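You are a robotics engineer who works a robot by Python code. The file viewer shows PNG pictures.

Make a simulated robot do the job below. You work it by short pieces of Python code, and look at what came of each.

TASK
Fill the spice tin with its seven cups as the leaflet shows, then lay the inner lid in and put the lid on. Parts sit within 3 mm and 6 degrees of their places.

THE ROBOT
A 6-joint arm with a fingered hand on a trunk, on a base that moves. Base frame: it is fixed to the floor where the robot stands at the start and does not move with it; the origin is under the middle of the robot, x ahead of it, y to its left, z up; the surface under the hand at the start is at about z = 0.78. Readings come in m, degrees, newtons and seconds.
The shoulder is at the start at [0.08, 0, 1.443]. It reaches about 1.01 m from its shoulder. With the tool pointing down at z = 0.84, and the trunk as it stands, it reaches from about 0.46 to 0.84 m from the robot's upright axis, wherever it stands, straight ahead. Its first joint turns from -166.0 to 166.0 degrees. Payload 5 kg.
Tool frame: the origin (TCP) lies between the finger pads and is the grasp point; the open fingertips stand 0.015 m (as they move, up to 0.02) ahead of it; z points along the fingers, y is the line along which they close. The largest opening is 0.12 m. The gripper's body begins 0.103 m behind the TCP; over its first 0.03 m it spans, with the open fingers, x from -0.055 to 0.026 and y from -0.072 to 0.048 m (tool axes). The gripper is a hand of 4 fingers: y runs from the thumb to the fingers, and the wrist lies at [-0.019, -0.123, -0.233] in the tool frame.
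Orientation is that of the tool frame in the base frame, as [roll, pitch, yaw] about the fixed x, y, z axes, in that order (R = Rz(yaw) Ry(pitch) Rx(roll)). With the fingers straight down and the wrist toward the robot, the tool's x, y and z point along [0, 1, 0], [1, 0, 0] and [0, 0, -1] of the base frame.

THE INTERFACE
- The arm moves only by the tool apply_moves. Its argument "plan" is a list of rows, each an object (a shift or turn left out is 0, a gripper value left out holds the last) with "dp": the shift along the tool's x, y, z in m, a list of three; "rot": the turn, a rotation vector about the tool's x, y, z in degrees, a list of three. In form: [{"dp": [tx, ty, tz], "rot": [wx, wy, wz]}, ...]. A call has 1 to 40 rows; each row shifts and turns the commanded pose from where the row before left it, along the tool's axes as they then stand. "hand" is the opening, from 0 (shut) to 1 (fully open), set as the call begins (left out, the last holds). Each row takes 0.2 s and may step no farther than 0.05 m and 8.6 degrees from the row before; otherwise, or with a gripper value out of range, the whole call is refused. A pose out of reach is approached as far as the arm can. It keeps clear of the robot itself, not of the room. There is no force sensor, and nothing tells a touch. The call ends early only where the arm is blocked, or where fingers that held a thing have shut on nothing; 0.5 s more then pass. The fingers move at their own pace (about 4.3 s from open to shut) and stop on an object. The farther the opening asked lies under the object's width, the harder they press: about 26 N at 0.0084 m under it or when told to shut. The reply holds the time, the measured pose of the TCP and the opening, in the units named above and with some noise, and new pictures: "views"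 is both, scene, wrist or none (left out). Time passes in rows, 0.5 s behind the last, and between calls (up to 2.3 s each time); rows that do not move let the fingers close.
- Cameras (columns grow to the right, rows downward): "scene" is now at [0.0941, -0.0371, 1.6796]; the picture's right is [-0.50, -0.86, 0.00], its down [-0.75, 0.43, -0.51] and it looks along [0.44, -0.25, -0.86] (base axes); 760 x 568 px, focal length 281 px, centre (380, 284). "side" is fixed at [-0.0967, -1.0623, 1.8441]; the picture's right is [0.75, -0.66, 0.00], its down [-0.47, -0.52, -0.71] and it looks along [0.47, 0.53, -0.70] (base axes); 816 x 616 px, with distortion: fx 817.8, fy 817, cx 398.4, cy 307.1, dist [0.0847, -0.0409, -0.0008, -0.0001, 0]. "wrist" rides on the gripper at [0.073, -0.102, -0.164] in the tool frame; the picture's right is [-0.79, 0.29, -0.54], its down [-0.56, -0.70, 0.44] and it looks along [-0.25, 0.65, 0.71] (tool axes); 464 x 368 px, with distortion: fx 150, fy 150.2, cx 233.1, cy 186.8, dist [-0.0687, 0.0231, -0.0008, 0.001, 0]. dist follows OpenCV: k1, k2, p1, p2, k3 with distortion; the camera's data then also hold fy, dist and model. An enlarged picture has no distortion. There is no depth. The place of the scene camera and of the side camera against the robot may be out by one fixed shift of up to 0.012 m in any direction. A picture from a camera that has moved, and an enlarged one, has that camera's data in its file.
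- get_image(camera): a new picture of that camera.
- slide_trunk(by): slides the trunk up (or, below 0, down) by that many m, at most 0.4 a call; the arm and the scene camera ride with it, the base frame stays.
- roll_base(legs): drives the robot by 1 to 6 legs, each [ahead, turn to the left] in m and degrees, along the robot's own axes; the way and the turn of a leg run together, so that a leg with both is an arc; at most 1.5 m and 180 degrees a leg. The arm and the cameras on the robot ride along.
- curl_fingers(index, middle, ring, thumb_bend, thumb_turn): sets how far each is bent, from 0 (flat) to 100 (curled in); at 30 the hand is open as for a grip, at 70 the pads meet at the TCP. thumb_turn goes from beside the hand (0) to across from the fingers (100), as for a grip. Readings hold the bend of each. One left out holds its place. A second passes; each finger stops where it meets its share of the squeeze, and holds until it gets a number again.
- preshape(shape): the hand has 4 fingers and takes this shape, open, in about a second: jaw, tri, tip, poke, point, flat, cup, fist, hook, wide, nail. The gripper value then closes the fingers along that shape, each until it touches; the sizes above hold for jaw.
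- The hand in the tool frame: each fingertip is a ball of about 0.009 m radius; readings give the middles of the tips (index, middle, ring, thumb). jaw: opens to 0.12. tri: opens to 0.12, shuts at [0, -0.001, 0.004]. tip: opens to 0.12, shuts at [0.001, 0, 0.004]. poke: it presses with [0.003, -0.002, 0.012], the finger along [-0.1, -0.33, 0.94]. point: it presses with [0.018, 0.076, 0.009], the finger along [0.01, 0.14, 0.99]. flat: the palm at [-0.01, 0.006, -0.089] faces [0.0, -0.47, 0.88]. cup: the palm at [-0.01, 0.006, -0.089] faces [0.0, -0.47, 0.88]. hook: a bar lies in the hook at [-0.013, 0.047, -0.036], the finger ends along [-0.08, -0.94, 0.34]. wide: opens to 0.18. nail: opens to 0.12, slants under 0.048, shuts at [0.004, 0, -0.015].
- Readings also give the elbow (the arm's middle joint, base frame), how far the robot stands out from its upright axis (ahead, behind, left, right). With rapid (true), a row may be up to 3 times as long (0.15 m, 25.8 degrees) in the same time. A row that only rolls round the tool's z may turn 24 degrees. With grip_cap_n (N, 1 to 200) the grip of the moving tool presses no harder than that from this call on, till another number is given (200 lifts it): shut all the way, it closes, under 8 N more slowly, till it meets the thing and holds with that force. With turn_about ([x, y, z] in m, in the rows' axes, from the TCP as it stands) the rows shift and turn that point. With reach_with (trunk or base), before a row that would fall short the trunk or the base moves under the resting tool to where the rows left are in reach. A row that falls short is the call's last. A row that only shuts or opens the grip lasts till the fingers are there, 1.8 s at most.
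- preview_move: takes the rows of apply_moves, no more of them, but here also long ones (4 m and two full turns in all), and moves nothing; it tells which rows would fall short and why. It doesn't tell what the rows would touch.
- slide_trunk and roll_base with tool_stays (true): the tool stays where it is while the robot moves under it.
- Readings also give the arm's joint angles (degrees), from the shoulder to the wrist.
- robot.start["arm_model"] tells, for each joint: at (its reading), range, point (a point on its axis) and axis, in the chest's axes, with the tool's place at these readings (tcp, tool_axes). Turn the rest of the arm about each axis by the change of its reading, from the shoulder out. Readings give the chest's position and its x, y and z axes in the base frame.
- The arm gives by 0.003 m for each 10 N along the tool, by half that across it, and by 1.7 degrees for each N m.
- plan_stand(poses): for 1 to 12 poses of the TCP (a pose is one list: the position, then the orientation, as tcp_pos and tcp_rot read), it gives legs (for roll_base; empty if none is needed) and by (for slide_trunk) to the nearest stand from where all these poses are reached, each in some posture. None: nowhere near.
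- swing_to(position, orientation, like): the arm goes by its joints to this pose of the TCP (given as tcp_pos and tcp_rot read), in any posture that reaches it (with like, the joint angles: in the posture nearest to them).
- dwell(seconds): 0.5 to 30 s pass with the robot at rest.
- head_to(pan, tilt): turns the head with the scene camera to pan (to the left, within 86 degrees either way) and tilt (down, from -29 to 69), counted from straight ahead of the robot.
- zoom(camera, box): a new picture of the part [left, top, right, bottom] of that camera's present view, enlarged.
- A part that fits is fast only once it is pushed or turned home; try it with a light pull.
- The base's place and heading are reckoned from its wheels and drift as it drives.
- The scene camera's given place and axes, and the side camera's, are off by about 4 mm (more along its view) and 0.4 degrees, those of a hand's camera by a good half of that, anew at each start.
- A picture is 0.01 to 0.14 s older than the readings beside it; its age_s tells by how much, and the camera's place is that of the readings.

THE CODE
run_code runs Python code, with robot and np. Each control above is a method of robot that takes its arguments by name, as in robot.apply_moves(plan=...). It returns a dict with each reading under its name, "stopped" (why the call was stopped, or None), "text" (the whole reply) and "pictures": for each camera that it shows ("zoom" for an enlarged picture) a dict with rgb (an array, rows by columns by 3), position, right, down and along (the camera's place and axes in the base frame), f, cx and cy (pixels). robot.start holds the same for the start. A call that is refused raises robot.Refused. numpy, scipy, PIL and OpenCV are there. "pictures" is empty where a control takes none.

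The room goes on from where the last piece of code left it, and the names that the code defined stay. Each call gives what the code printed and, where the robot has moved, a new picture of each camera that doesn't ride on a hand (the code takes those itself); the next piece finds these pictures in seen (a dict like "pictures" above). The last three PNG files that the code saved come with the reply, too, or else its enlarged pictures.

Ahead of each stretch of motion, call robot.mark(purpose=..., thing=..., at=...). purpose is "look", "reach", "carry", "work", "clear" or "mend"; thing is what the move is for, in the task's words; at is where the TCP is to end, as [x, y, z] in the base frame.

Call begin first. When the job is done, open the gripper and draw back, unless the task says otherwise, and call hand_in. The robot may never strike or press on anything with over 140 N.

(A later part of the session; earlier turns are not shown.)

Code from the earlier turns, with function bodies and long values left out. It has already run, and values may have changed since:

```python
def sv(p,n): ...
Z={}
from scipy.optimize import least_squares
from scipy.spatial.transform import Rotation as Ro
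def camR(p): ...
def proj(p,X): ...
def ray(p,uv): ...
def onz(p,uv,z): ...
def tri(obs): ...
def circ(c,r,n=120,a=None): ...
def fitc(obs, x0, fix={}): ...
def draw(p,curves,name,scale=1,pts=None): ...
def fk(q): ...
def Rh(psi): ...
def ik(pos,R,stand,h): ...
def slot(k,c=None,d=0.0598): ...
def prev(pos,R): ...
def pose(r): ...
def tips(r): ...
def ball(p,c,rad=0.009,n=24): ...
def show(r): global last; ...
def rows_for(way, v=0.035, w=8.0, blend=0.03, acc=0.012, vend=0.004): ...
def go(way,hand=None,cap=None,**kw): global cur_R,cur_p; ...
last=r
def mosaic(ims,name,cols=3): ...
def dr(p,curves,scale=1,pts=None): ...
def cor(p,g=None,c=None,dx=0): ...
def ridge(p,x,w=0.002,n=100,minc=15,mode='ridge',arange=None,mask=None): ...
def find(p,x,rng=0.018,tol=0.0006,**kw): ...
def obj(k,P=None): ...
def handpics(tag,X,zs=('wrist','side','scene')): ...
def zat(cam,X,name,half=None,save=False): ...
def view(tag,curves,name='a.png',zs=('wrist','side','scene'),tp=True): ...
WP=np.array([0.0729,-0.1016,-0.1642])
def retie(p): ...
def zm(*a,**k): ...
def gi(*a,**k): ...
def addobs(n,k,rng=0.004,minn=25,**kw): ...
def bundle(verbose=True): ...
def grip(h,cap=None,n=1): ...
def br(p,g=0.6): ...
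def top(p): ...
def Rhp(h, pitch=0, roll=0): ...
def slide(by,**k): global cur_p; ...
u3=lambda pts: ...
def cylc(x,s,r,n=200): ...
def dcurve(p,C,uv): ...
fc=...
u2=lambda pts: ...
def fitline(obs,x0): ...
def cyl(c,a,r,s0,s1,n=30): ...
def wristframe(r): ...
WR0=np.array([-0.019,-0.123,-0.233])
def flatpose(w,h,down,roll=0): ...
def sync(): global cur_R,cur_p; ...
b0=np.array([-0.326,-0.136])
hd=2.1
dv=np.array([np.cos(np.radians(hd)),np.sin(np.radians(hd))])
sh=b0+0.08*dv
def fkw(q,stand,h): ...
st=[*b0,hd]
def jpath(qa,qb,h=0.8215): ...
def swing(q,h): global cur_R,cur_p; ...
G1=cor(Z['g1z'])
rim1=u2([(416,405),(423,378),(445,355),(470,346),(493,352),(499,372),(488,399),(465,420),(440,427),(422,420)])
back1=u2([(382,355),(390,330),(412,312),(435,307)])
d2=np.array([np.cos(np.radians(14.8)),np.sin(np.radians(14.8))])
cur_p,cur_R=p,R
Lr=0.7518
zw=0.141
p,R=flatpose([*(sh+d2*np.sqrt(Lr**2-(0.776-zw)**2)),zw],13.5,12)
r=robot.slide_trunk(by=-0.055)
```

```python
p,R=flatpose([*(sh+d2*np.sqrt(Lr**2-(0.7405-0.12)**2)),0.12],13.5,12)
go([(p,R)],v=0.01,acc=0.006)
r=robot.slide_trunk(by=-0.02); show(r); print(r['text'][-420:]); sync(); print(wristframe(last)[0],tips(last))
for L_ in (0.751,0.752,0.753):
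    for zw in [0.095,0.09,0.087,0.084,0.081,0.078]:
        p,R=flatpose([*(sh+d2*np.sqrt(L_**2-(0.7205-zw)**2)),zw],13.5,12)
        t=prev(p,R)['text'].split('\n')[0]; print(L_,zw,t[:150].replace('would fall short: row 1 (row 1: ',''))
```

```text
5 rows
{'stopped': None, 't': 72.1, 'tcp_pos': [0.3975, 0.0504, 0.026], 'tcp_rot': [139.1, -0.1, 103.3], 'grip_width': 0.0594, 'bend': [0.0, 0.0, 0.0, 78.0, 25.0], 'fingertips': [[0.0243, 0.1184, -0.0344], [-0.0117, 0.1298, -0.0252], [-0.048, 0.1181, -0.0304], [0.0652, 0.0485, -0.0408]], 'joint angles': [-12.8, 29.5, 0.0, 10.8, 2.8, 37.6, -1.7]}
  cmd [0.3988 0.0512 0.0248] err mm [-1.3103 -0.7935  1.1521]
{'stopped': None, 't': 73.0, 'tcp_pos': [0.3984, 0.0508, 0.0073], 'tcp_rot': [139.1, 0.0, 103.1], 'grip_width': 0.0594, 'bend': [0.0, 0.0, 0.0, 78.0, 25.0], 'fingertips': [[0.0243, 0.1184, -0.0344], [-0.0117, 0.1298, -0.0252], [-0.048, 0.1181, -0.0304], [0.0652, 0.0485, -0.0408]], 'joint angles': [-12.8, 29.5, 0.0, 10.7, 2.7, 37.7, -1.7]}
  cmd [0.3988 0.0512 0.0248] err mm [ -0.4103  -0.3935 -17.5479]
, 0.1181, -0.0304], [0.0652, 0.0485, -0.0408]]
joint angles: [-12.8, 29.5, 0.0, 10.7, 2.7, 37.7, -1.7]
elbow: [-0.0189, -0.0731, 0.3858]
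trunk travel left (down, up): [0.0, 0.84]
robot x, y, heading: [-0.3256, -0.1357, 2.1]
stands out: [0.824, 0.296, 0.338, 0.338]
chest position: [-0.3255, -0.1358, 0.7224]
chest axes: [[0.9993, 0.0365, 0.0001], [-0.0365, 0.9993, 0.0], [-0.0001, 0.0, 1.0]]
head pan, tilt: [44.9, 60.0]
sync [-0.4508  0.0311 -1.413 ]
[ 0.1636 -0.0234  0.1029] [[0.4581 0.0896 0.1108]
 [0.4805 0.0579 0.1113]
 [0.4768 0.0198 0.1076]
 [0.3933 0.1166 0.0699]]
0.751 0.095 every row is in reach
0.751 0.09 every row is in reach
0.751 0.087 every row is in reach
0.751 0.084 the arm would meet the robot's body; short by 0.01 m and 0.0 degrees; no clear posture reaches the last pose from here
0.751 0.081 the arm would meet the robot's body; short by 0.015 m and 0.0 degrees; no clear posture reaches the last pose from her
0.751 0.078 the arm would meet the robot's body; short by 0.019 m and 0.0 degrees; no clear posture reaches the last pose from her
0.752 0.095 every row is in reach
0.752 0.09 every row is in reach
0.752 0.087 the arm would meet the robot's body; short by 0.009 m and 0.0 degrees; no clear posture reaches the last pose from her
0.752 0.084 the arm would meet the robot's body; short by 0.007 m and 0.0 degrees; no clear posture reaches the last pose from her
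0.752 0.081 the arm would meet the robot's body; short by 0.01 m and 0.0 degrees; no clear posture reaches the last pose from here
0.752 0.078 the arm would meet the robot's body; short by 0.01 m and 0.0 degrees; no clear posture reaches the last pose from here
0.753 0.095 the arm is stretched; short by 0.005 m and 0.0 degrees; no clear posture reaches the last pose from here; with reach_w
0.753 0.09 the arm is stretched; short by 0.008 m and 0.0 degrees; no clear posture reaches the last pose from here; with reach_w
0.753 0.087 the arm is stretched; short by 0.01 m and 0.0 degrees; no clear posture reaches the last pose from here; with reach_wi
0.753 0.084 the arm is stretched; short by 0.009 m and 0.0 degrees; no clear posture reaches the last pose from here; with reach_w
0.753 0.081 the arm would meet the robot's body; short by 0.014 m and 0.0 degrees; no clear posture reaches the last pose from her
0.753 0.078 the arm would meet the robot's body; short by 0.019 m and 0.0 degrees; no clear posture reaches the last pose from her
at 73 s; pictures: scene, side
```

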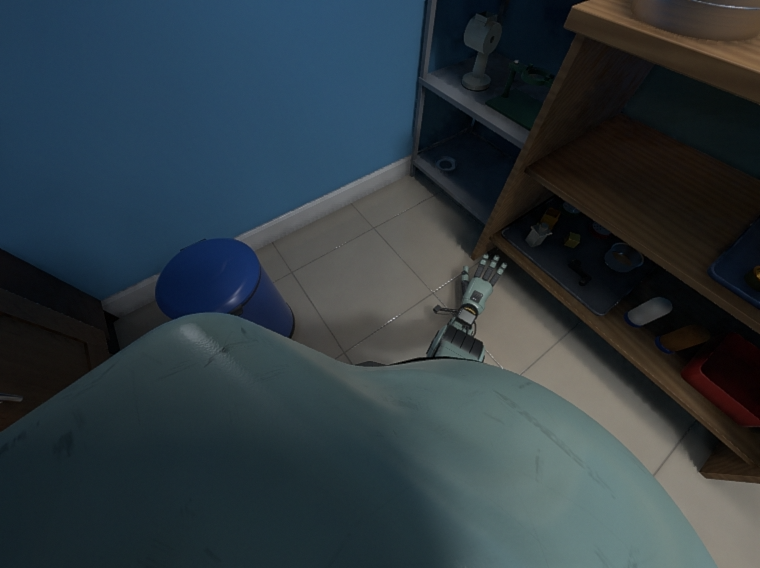

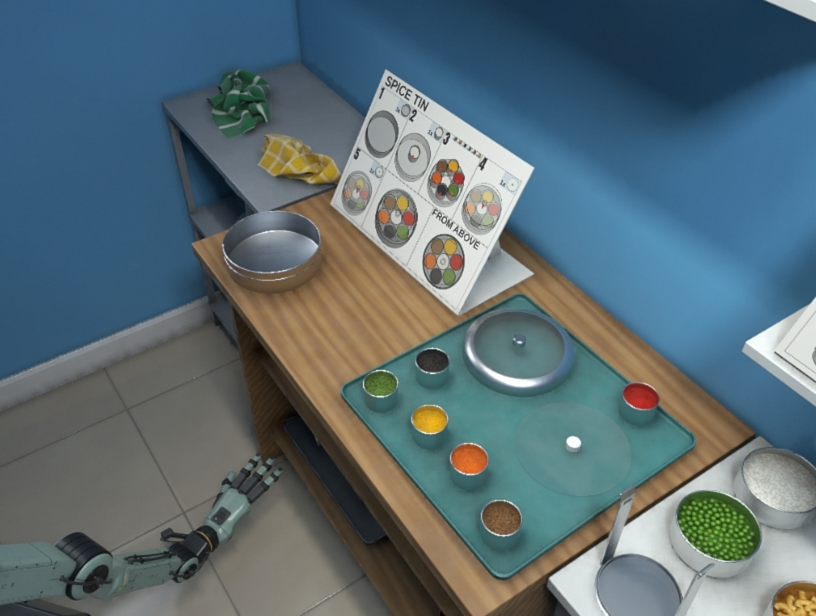

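```python
def armpose(dirdeg,zw,h,down,L_=0.7512):
    d2=np.array([np.cos(np.radians(dirdeg)),np.sin(np.radians(dirdeg))])
    return flatpose([*(sh+d2*np.sqrt(L_**2-(0.7205-zw)**2)),zw],h,down)
def tf(X):
    X=np.atleast_2d(X); a=np.radians(6.8); x=X[:,0]-0.5035
    return np.c_[x*np.cos(a)-X[:,1]*np.sin(a),x*np.sin(a)+X[:,1]*np.cos(a),X[:,2]]
go([armpose(17.5,0.088,5,13.5)],v=0.01,acc=0.006)
show(robot.preshape(shape='flat'))
def lowpics(tag,curves=[]):
    P,R=pose(last); print('wrist d,l,z',tf(wristframe(last)[0]),'cam',tf(P+R@WP),'\ntips',tf(tips(last)))
    X=np.vstack([circ(t,0.02) for t in tips(last)]+[circ(wristframe(last)[0],0.05)])
    zat('side',X,tag+'_side'); zat('scene',X,tag+'_scene'); gi('wrist',tag+'_wrist',False)
    zat('wrist',np.vstack([circ(t,0.025) for t in tips(last)]+[circ([fc[0],fc[1],0.02],0.06)]),tag+'_z')
    ims=[]
    for k in('wrist','z','side','scene'):
        q=dict(cor(Z[tag+'_'+k])); q['rgb']=br(q,0.65); ims.append(dr(q,curves if k=='z' else [],2 if k in('wrist','z') else 1))
    mosaic(ims,'a.png',2)
lowpics('g3')
```

```text
5 rows
{'stopped': None, 't': 74.4, 'tcp_pos': [0.3806, 0.0293, -0.0107], 'tcp_rot': [140.2, 0.0, 95.5], 'grip_width': 0.0594, 'bend': [0.0, 0.0, 0.0, 78.0, 25.0], 'fingertips': [[0.0243, 0.1184, -0.0344], [-0.0117, 0.1298, -0.0252], [-0.048, 0.1181, -0.0304], [0.0652, 0.0485, -0.0408]], 'joint angles': [-15.2, 29.3, 0.0, 7.3, 17.6, 41.3, -10.7]}
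  cmd [ 0.381   0.0289 -0.0136] err mm [-0.3958  0.3843  2.8509]
{'stopped': None, 't': 75.3, 'tcp_pos': [0.3807, 0.0293, -0.0107], 'tcp_rot': [140.2, 0.1, 95.4], 'grip_width': 0.1149, 'bend': [0.0, 0.0, 1.0, 32.0, 3.0], 'fingertips': [[0.0159, 0.1148, -0.0282], [-0.0137, 0.1244, -0.019], [-0.0425, 0.1127, -0.0238], [0.0522, 0.066, -0.0545]], 'joint angles': [-15.2, 29.4, 0.0, 7.2, 17.6, 41.3, -10.7]}
  cmd [ 0.381   0.0289 -0.0136] err mm [-0.2958  0.3843  2.8509]
wrist d,l,z [[-0.3596 -0.0553  0.0896]] cam [[-0.3199  0.0472  0.0503]] 
tips [[-0.0602  0.0451  0.0844]
 [-0.041   0.019   0.0836]
 [-0.0467 -0.0118  0.0798]
 [-0.121   0.0691  0.0733]]
at 75 s; pictures: scene, side, a.png
```

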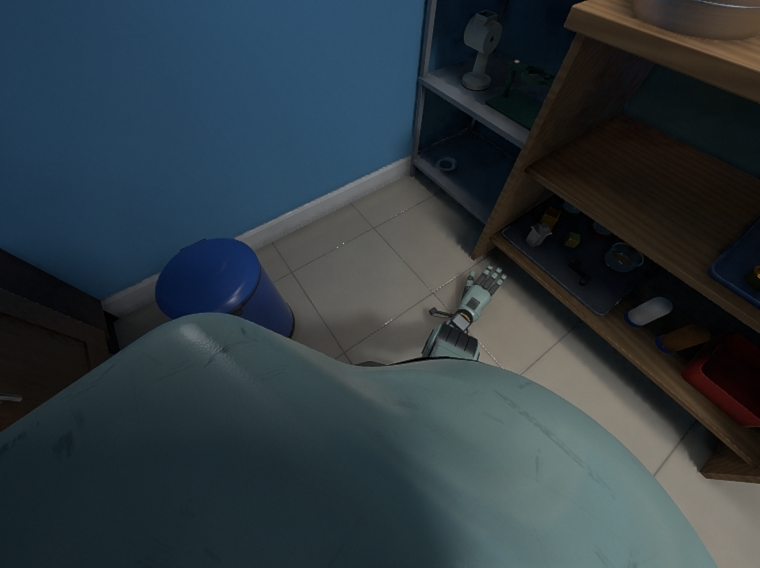

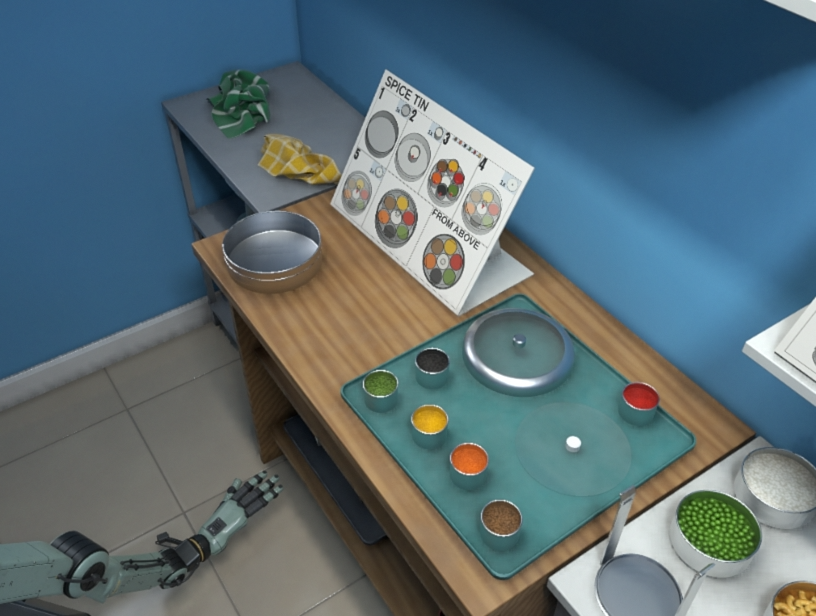

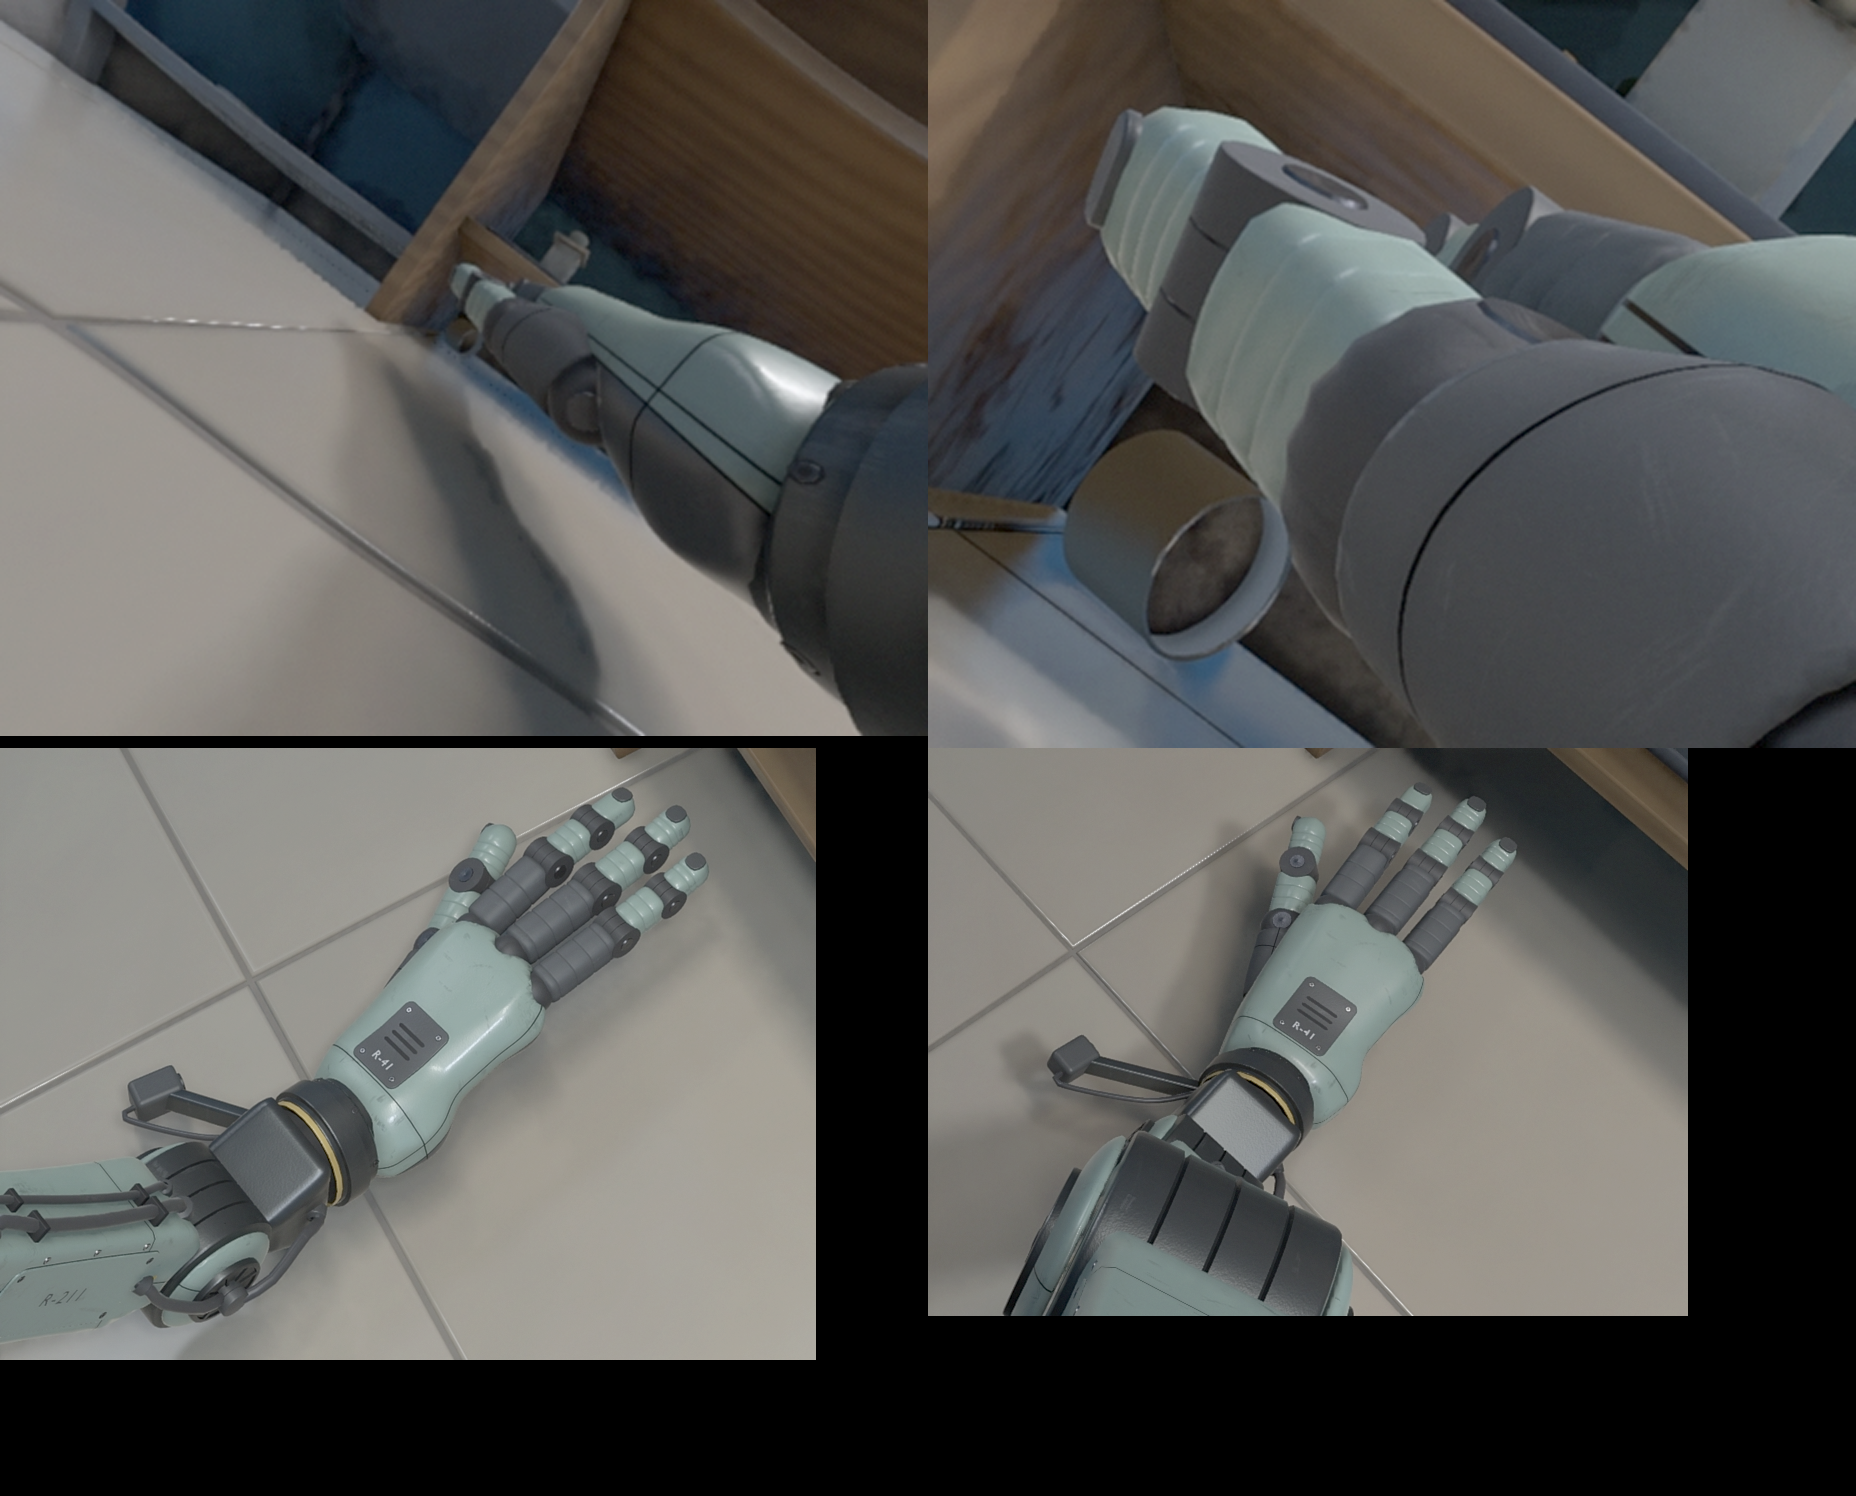

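```python
G3=cor(Z['g3_z']); o=np.array([928,0])
rim3=u2(np.array([(1146,620),(1152,580),(1170,543),(1200,512),(1235,497),(1268,501),(1288,530),(1284,572),(1263,613),(1228,647),(1190,661),(1160,651)])-o); back3=u2(np.array([(1064,545),(1070,505),(1092,468),(1125,440),(1160,429)])-o)
def fitlying(obs,x0,zsig=0.002):
    s=least_squares(lambda x:np.concatenate([np.r_[dcurve(p,cylc(x,0.021,0.028,3000),a) if len(a) else [],dcurve(p,cylc(x,-0.0205,0.028,3000),b) if len(b) else []] for p,a,b in obs]+[[(x[3]-0.027)/zsig]]),x0,diff_step=1e-4)
    print(s.x,np.degrees(s.x[2]),'table frame',tf([[s.x[0],s.x[1],s.x[3]]]),s.cost); return s.x
fitlying([(G3,rim3,back3)],fc); fc=fitlying([(G3,rim3,back3),(G1,rim1,back1)],fc)
robot.mark(purpose='mend',thing='white cup',at=[0.70,0.04,-0.01])
def roll(legs,**k):
    r=robot.roll_base(legs=legs,**k); show(r); print(r['robot x, y, heading'],r['chest position']); 
    if r['stopped']: print(r['text'][-300:])
    return r
roll([[0.2,0]]); lowpics('g4',[cylc(fc,0.021,0.028,30),cylc(fc,-0.0205,0.028,30)])
```

```text
[ 0.7292  0.0348 -2.3444  0.0288] -134.3216364044049 table frame [[0.2199 0.0613 0.0288]] 6.667988559534531
[ 0.7268  0.035  -2.3474  0.0288] -134.493891088852 table frame [[0.2175 0.0612 0.0288]] 9.333764405329621
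{'stopped': None, 't': 77.2, 'tcp_pos': [0.5833, 0.0326, -0.0117], 'tcp_rot': [140.2, 0.1, 95.1], 'grip_width': 0.1149, 'bend': [0.0, 2.0, 1.0, 70.0, 0.0], 'fingertips': [[0.0151, 0.1152, -0.0299], [-0.0144, 0.121, -0.0155], [-0.0416, 0.1139, -0.0249], [0.0486, 0.067, -0.0551]], 'joint angles': [-15.2, 29.4, 0.0, 7.2, 17.6, 41.3, -10.7]}
  cmd [ 0.381   0.0289 -0.0136] err mm [202.3042   3.6843   1.8509]
[-0.1266, -0.1288, 1.8] [-0.1242, -0.1289, 0.7203]
wrist d,l,z [[-0.1591 -0.0268  0.0886]] cam [[-0.1189  0.0755  0.0493]] 
tips [[0.1401 0.0711 0.085 ]
 [0.1596 0.045  0.0777]
 [0.154  0.016  0.0804]
 [0.0812 0.0929 0.0734]]
at 77 s; pictures: scene, side, a.png
```

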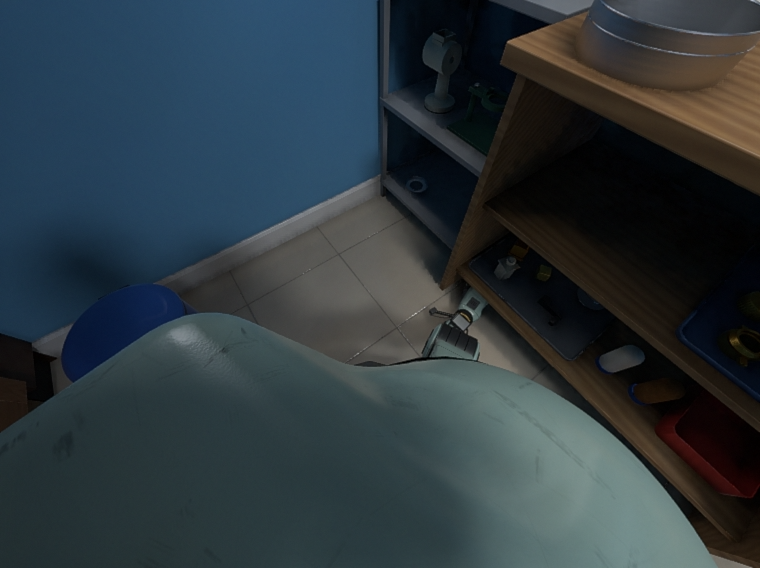

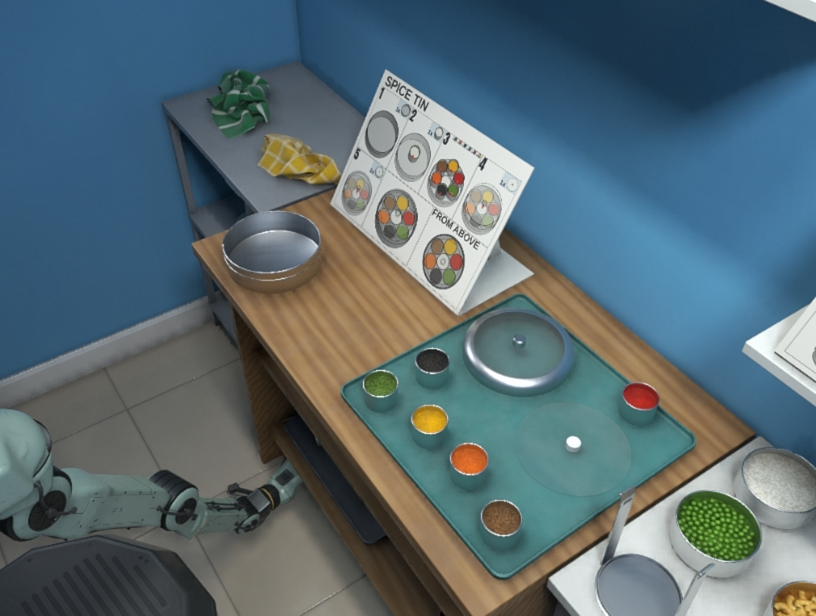

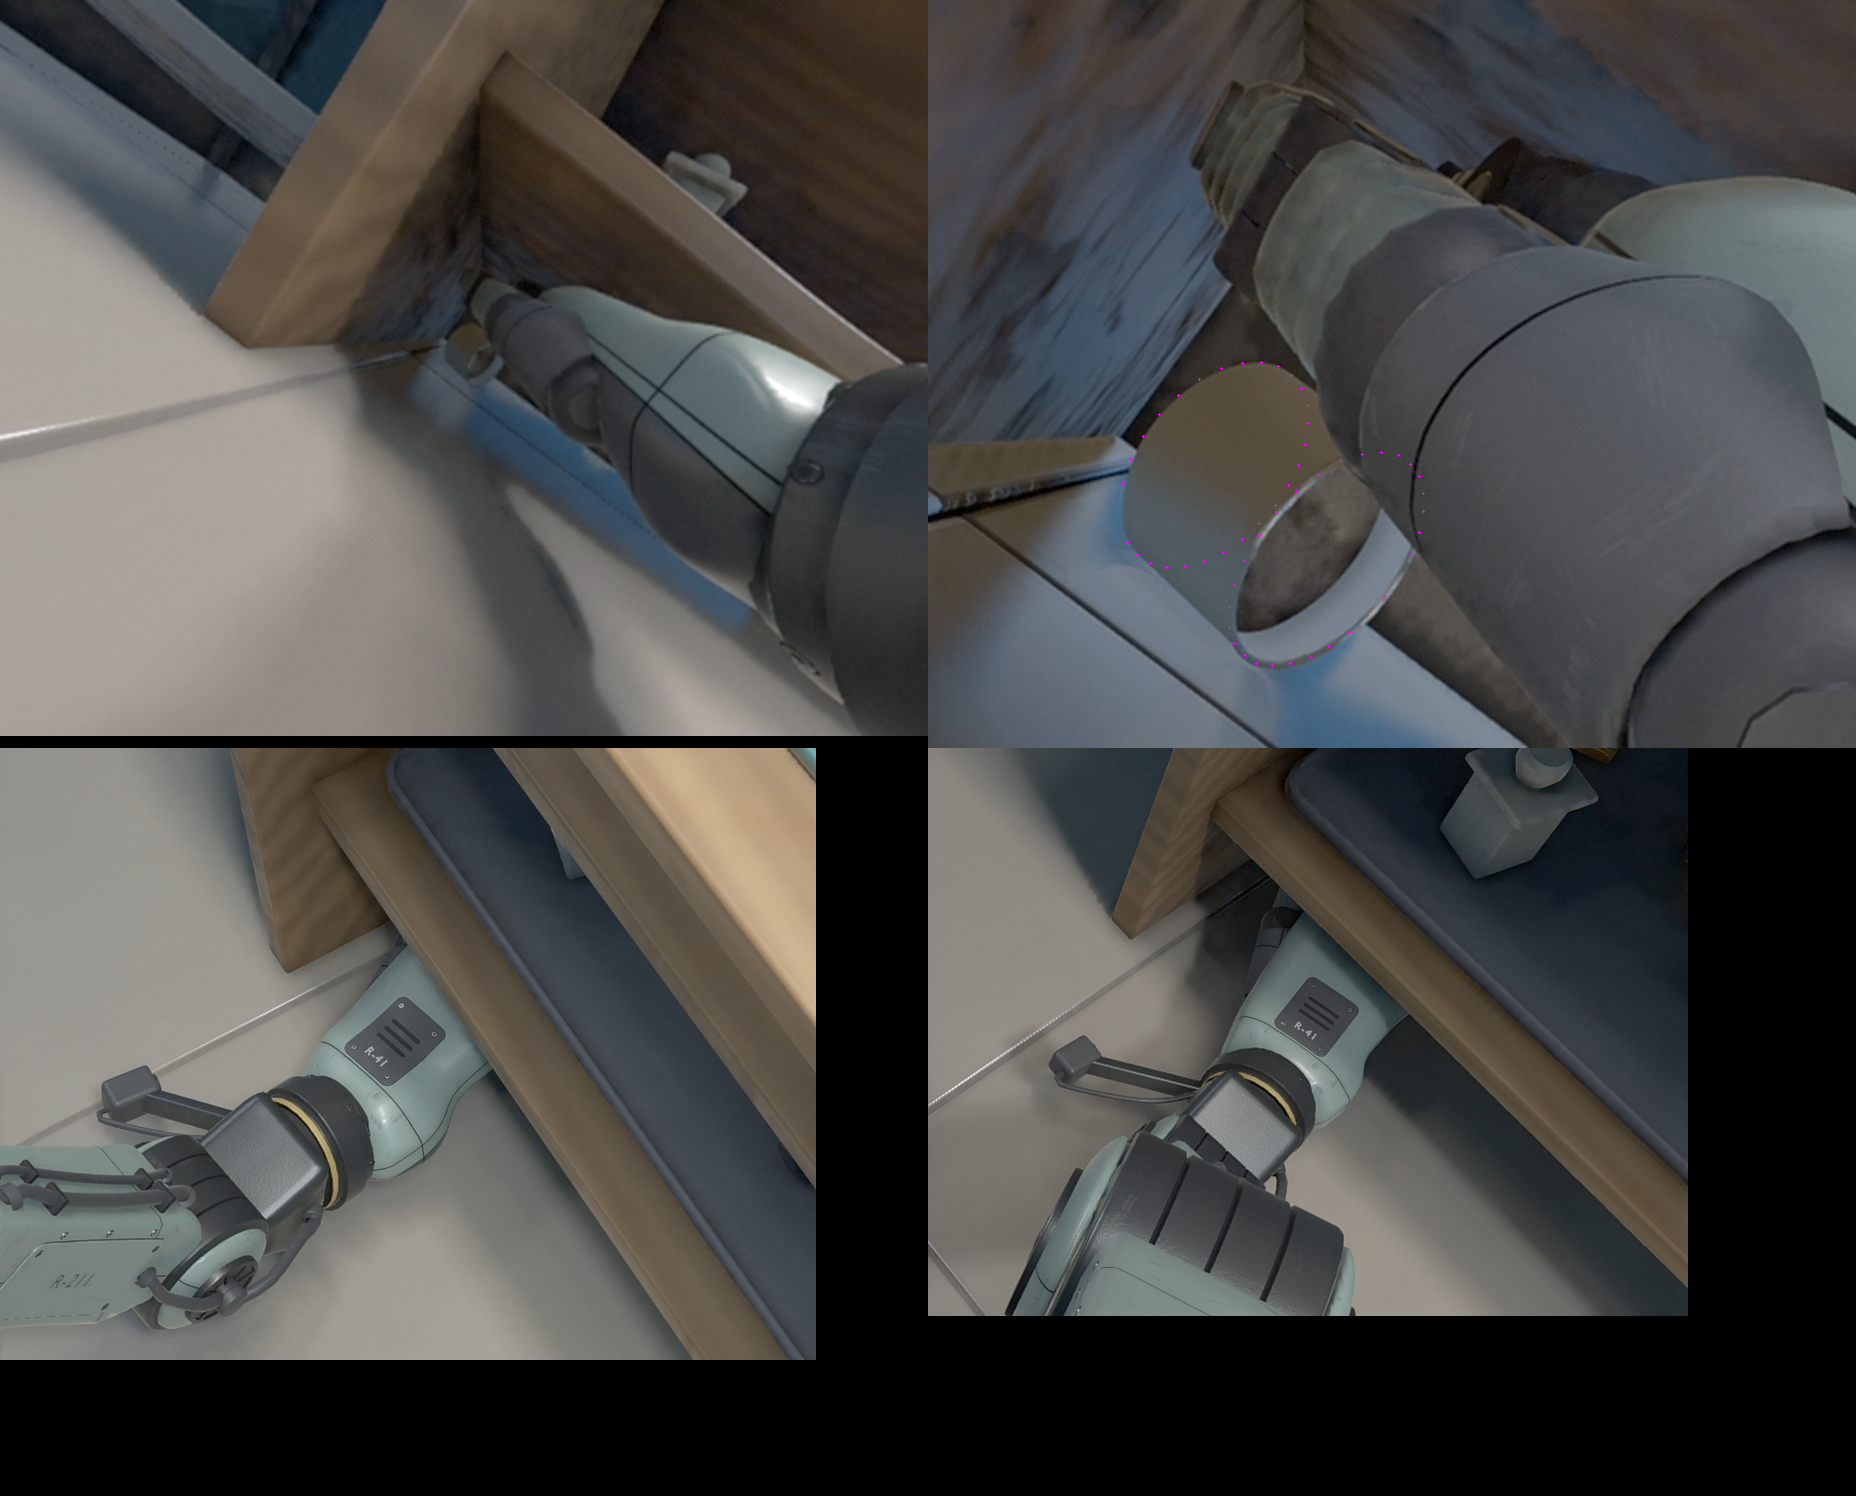

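```python
Wq=cor(Z['g4_wrist']); Zq=cor(Z['g4_z']); Cq=cor(Z['g4_scene'])
print(tf(onz(Wq,u2([(248,347),(330,344),(400,341)]),0.0)),tf(onz(Zq,u2([(4,447),(190,436)]),0.0)))
print(tf(onz(Wq,u2([(483,88),(481,160),(483,230)]),0.123)),tf(onz(Zq,u2([(376,5),(376,70)]),0.123)))
print('edge',tf(onz(Wq,u2([(483,88),(650,222),(835,378)]),0.123)))
print(tf(tri([(Wq,u2([(248,347)])[0]),(Cq,(1131-928,939-748))])[0]),tf(tri([(Wq,u2([(483,88)])[0]),(Cq,(1211-928,822-748))])[0]))
```

```text
[[-0.0221  0.1317  0.    ]
 [ 0.0328  0.1301  0.    ]
 [ 0.1639  0.127   0.    ]] [[0.1802 0.1256 0.    ]
 [0.4713 0.1204 0.    ]]
[[0.0015 0.1255 0.123 ]
 [0.0487 0.1259 0.123 ]
 [0.1515 0.1227 0.123 ]] [[0.2232 0.1236 0.123 ]
 [0.2843 0.1229 0.123 ]]
edge [[ 0.0015  0.1255  0.123 ]
 [ 0.0014  0.0459  0.123 ]
 [ 0.0013 -0.0523  0.123 ]]
[[-0.0238  0.1305  0.0009]] [[0.0026 0.1252 0.1235]]
at 77 s; pictures: none, as the robot has not moved
```

```python
sync()
def upd():
    global b0,hd,sh,st,dv
    b0=np.array(last['chest position'][:2]); ax=last['chest axes'][0]; hd=np.degrees(np.arctan2(ax[1],ax[0])); dv=np.array([np.cos(np.radians(hd)),np.sin(np.radians(hd))]); sh=b0+0.08*dv; st=[*b0,hd]
upd()
w=cur_p+cur_R@WR0; w2=np.r_[sh,0]+Ro.from_euler('z',-1.2,degrees=True).apply(w-np.r_[sh,0])
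go([(cur_p+w2-w,cur_R)],v=0.005,acc=0.004)
print(tf(wristframe(last)[0]))
roll([[float((-0.04-tf(wristframe(last)[0])[0,0])/0.989),0]]); lowpics('g5',[cylc(fc,0.021,0.028,30),cylc(fc,-0.0205,0.028,30)])
```

```text
sync [ 0.0776 -1.013   0.3704]
3 rows
{'stopped': None, 't': 78.2, 'tcp_pos': [0.5867, 0.0229, -0.0114], 'tcp_rot': [140.3, 0.1, 95.1], 'grip_width': 0.1149, 'bend': [0.0, 1.0, 1.0, 70.0, 0.0], 'fingertips': [[0.0151, 0.1152, -0.0299], [-0.0139, 0.1234, -0.018], [-0.0416, 0.1139, -0.0249], [0.0486, 0.067, -0.0551]], 'joint angles': [-14.1, 28.5, 0.0, 9.3, 16.3, 39.9, -10.2]}
  cmd [ 0.5858  0.0235 -0.0113] err mm [ 0.9442 -0.5647 -0.0704]
[[-0.1545 -0.036   0.0893]]
{'stopped': None, 't': 79.6, 'tcp_pos': [0.7035, 0.028, -0.0131], 'tcp_rot': [140.2, 0.1, 95.1], 'grip_width': 0.1149, 'bend': [0.0, 1.0, 1.0, 70.0, 0.0], 'fingertips': [[0.0151, 0.1152, -0.0299], [-0.0139, 0.1234, -0.018], [-0.0416, 0.1139, -0.0249], [0.0486, 0.067, -0.0551]], 'joint angles': [-14.1, 28.6, 0.0, 8.9, 16.3, 40.2, -10.1]}
  cmd [ 0.5858  0.0235 -0.0113] err mm [117.7442   4.5353  -1.7704]
[-0.0095, -0.1255, 1.7] [-0.0082, -0.1263, 0.7206]
wrist d,l,z [[-0.0392 -0.0172  0.0872]] cam [[0.001  0.0852 0.0479]] 
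tips [[0.26   0.0807 0.0836]
 [0.2796 0.0552 0.0797]
 [0.2739 0.0257 0.079 ]
 [0.2011 0.1025 0.072 ]]
at 80 s; pictures: scene, side, a.png
```

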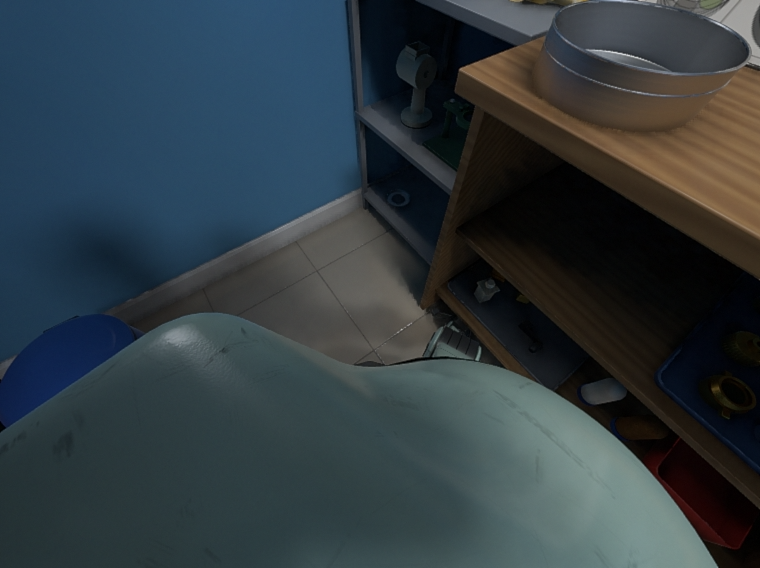

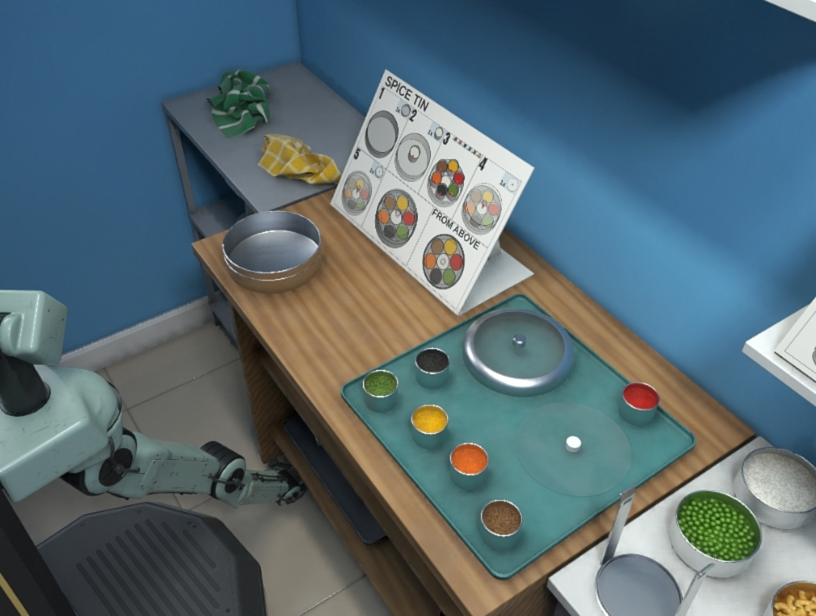

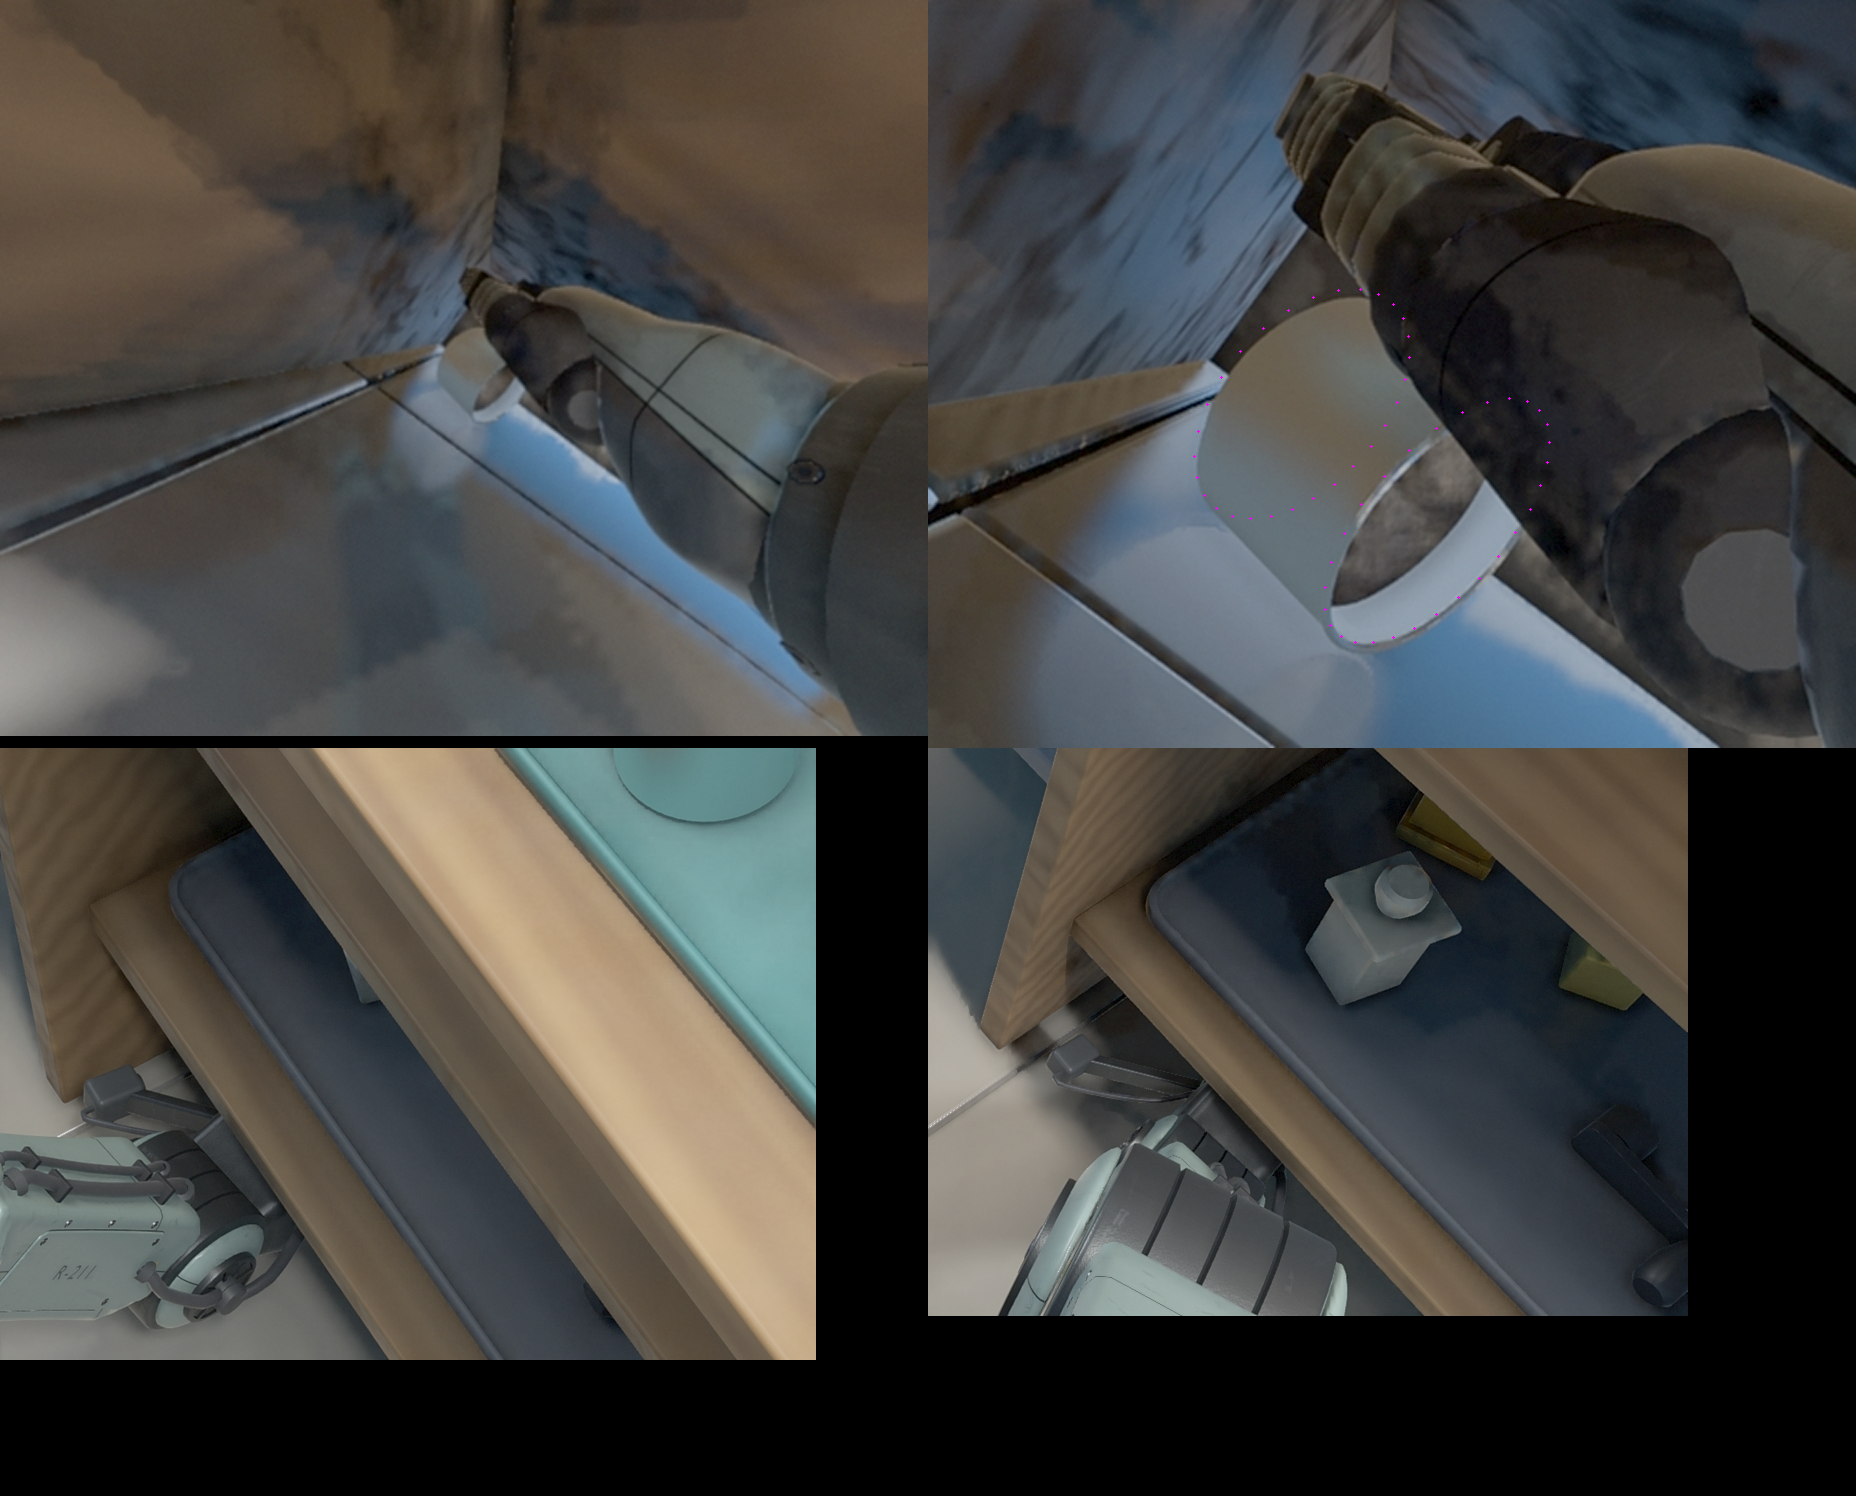

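```python
def curl(**k):
    r=robot.curl_fingers(**k); show(r); print(tf(tips(last))); return r
curl(index=28,middle=26,ring=26)
lowpics('g6',[cylc(fc,0.021,0.028,30),cylc(fc,-0.0205,0.028,30)])
```

```text
{'stopped': None, 't': 80.8, 'tcp_pos': [0.7034, 0.0281, -0.0128], 'tcp_rot': [140.2, 0.1, 95.1], 'grip_width': 0.0515, 'bend': [4.0, 8.0, 9.0, 72.0, 5.0], 'fingertips': [[0.0109, 0.1105, -0.0235], [-0.0152, 0.1124, -0.0077], [-0.0376, 0.1024, -0.0137], [0.0486, 0.067, -0.0551]], 'joint angles': [-14.1, 28.6, 0.0, 8.9, 16.3, 40.2, -10.1]}
  cmd [ 0.5858  0.0235 -0.0113] err mm [117.6442   4.6353  -1.4704]
[[0.2612 0.0768 0.076 ]
 [0.2779 0.0536 0.0651]
 [0.2713 0.0293 0.0633]
 [0.201  0.1026 0.0723]]
wrist d,l,z [[-0.0394 -0.0171  0.0875]] cam [[0.0009 0.0852 0.0482]] 
tips [[0.2612 0.0768 0.076 ]
 [0.2779 0.0536 0.0651]
 [0.2713 0.0293 0.0633]
 [0.201  0.1026 0.0723]]
at 81 s; pictures: scene, side, a.png
```

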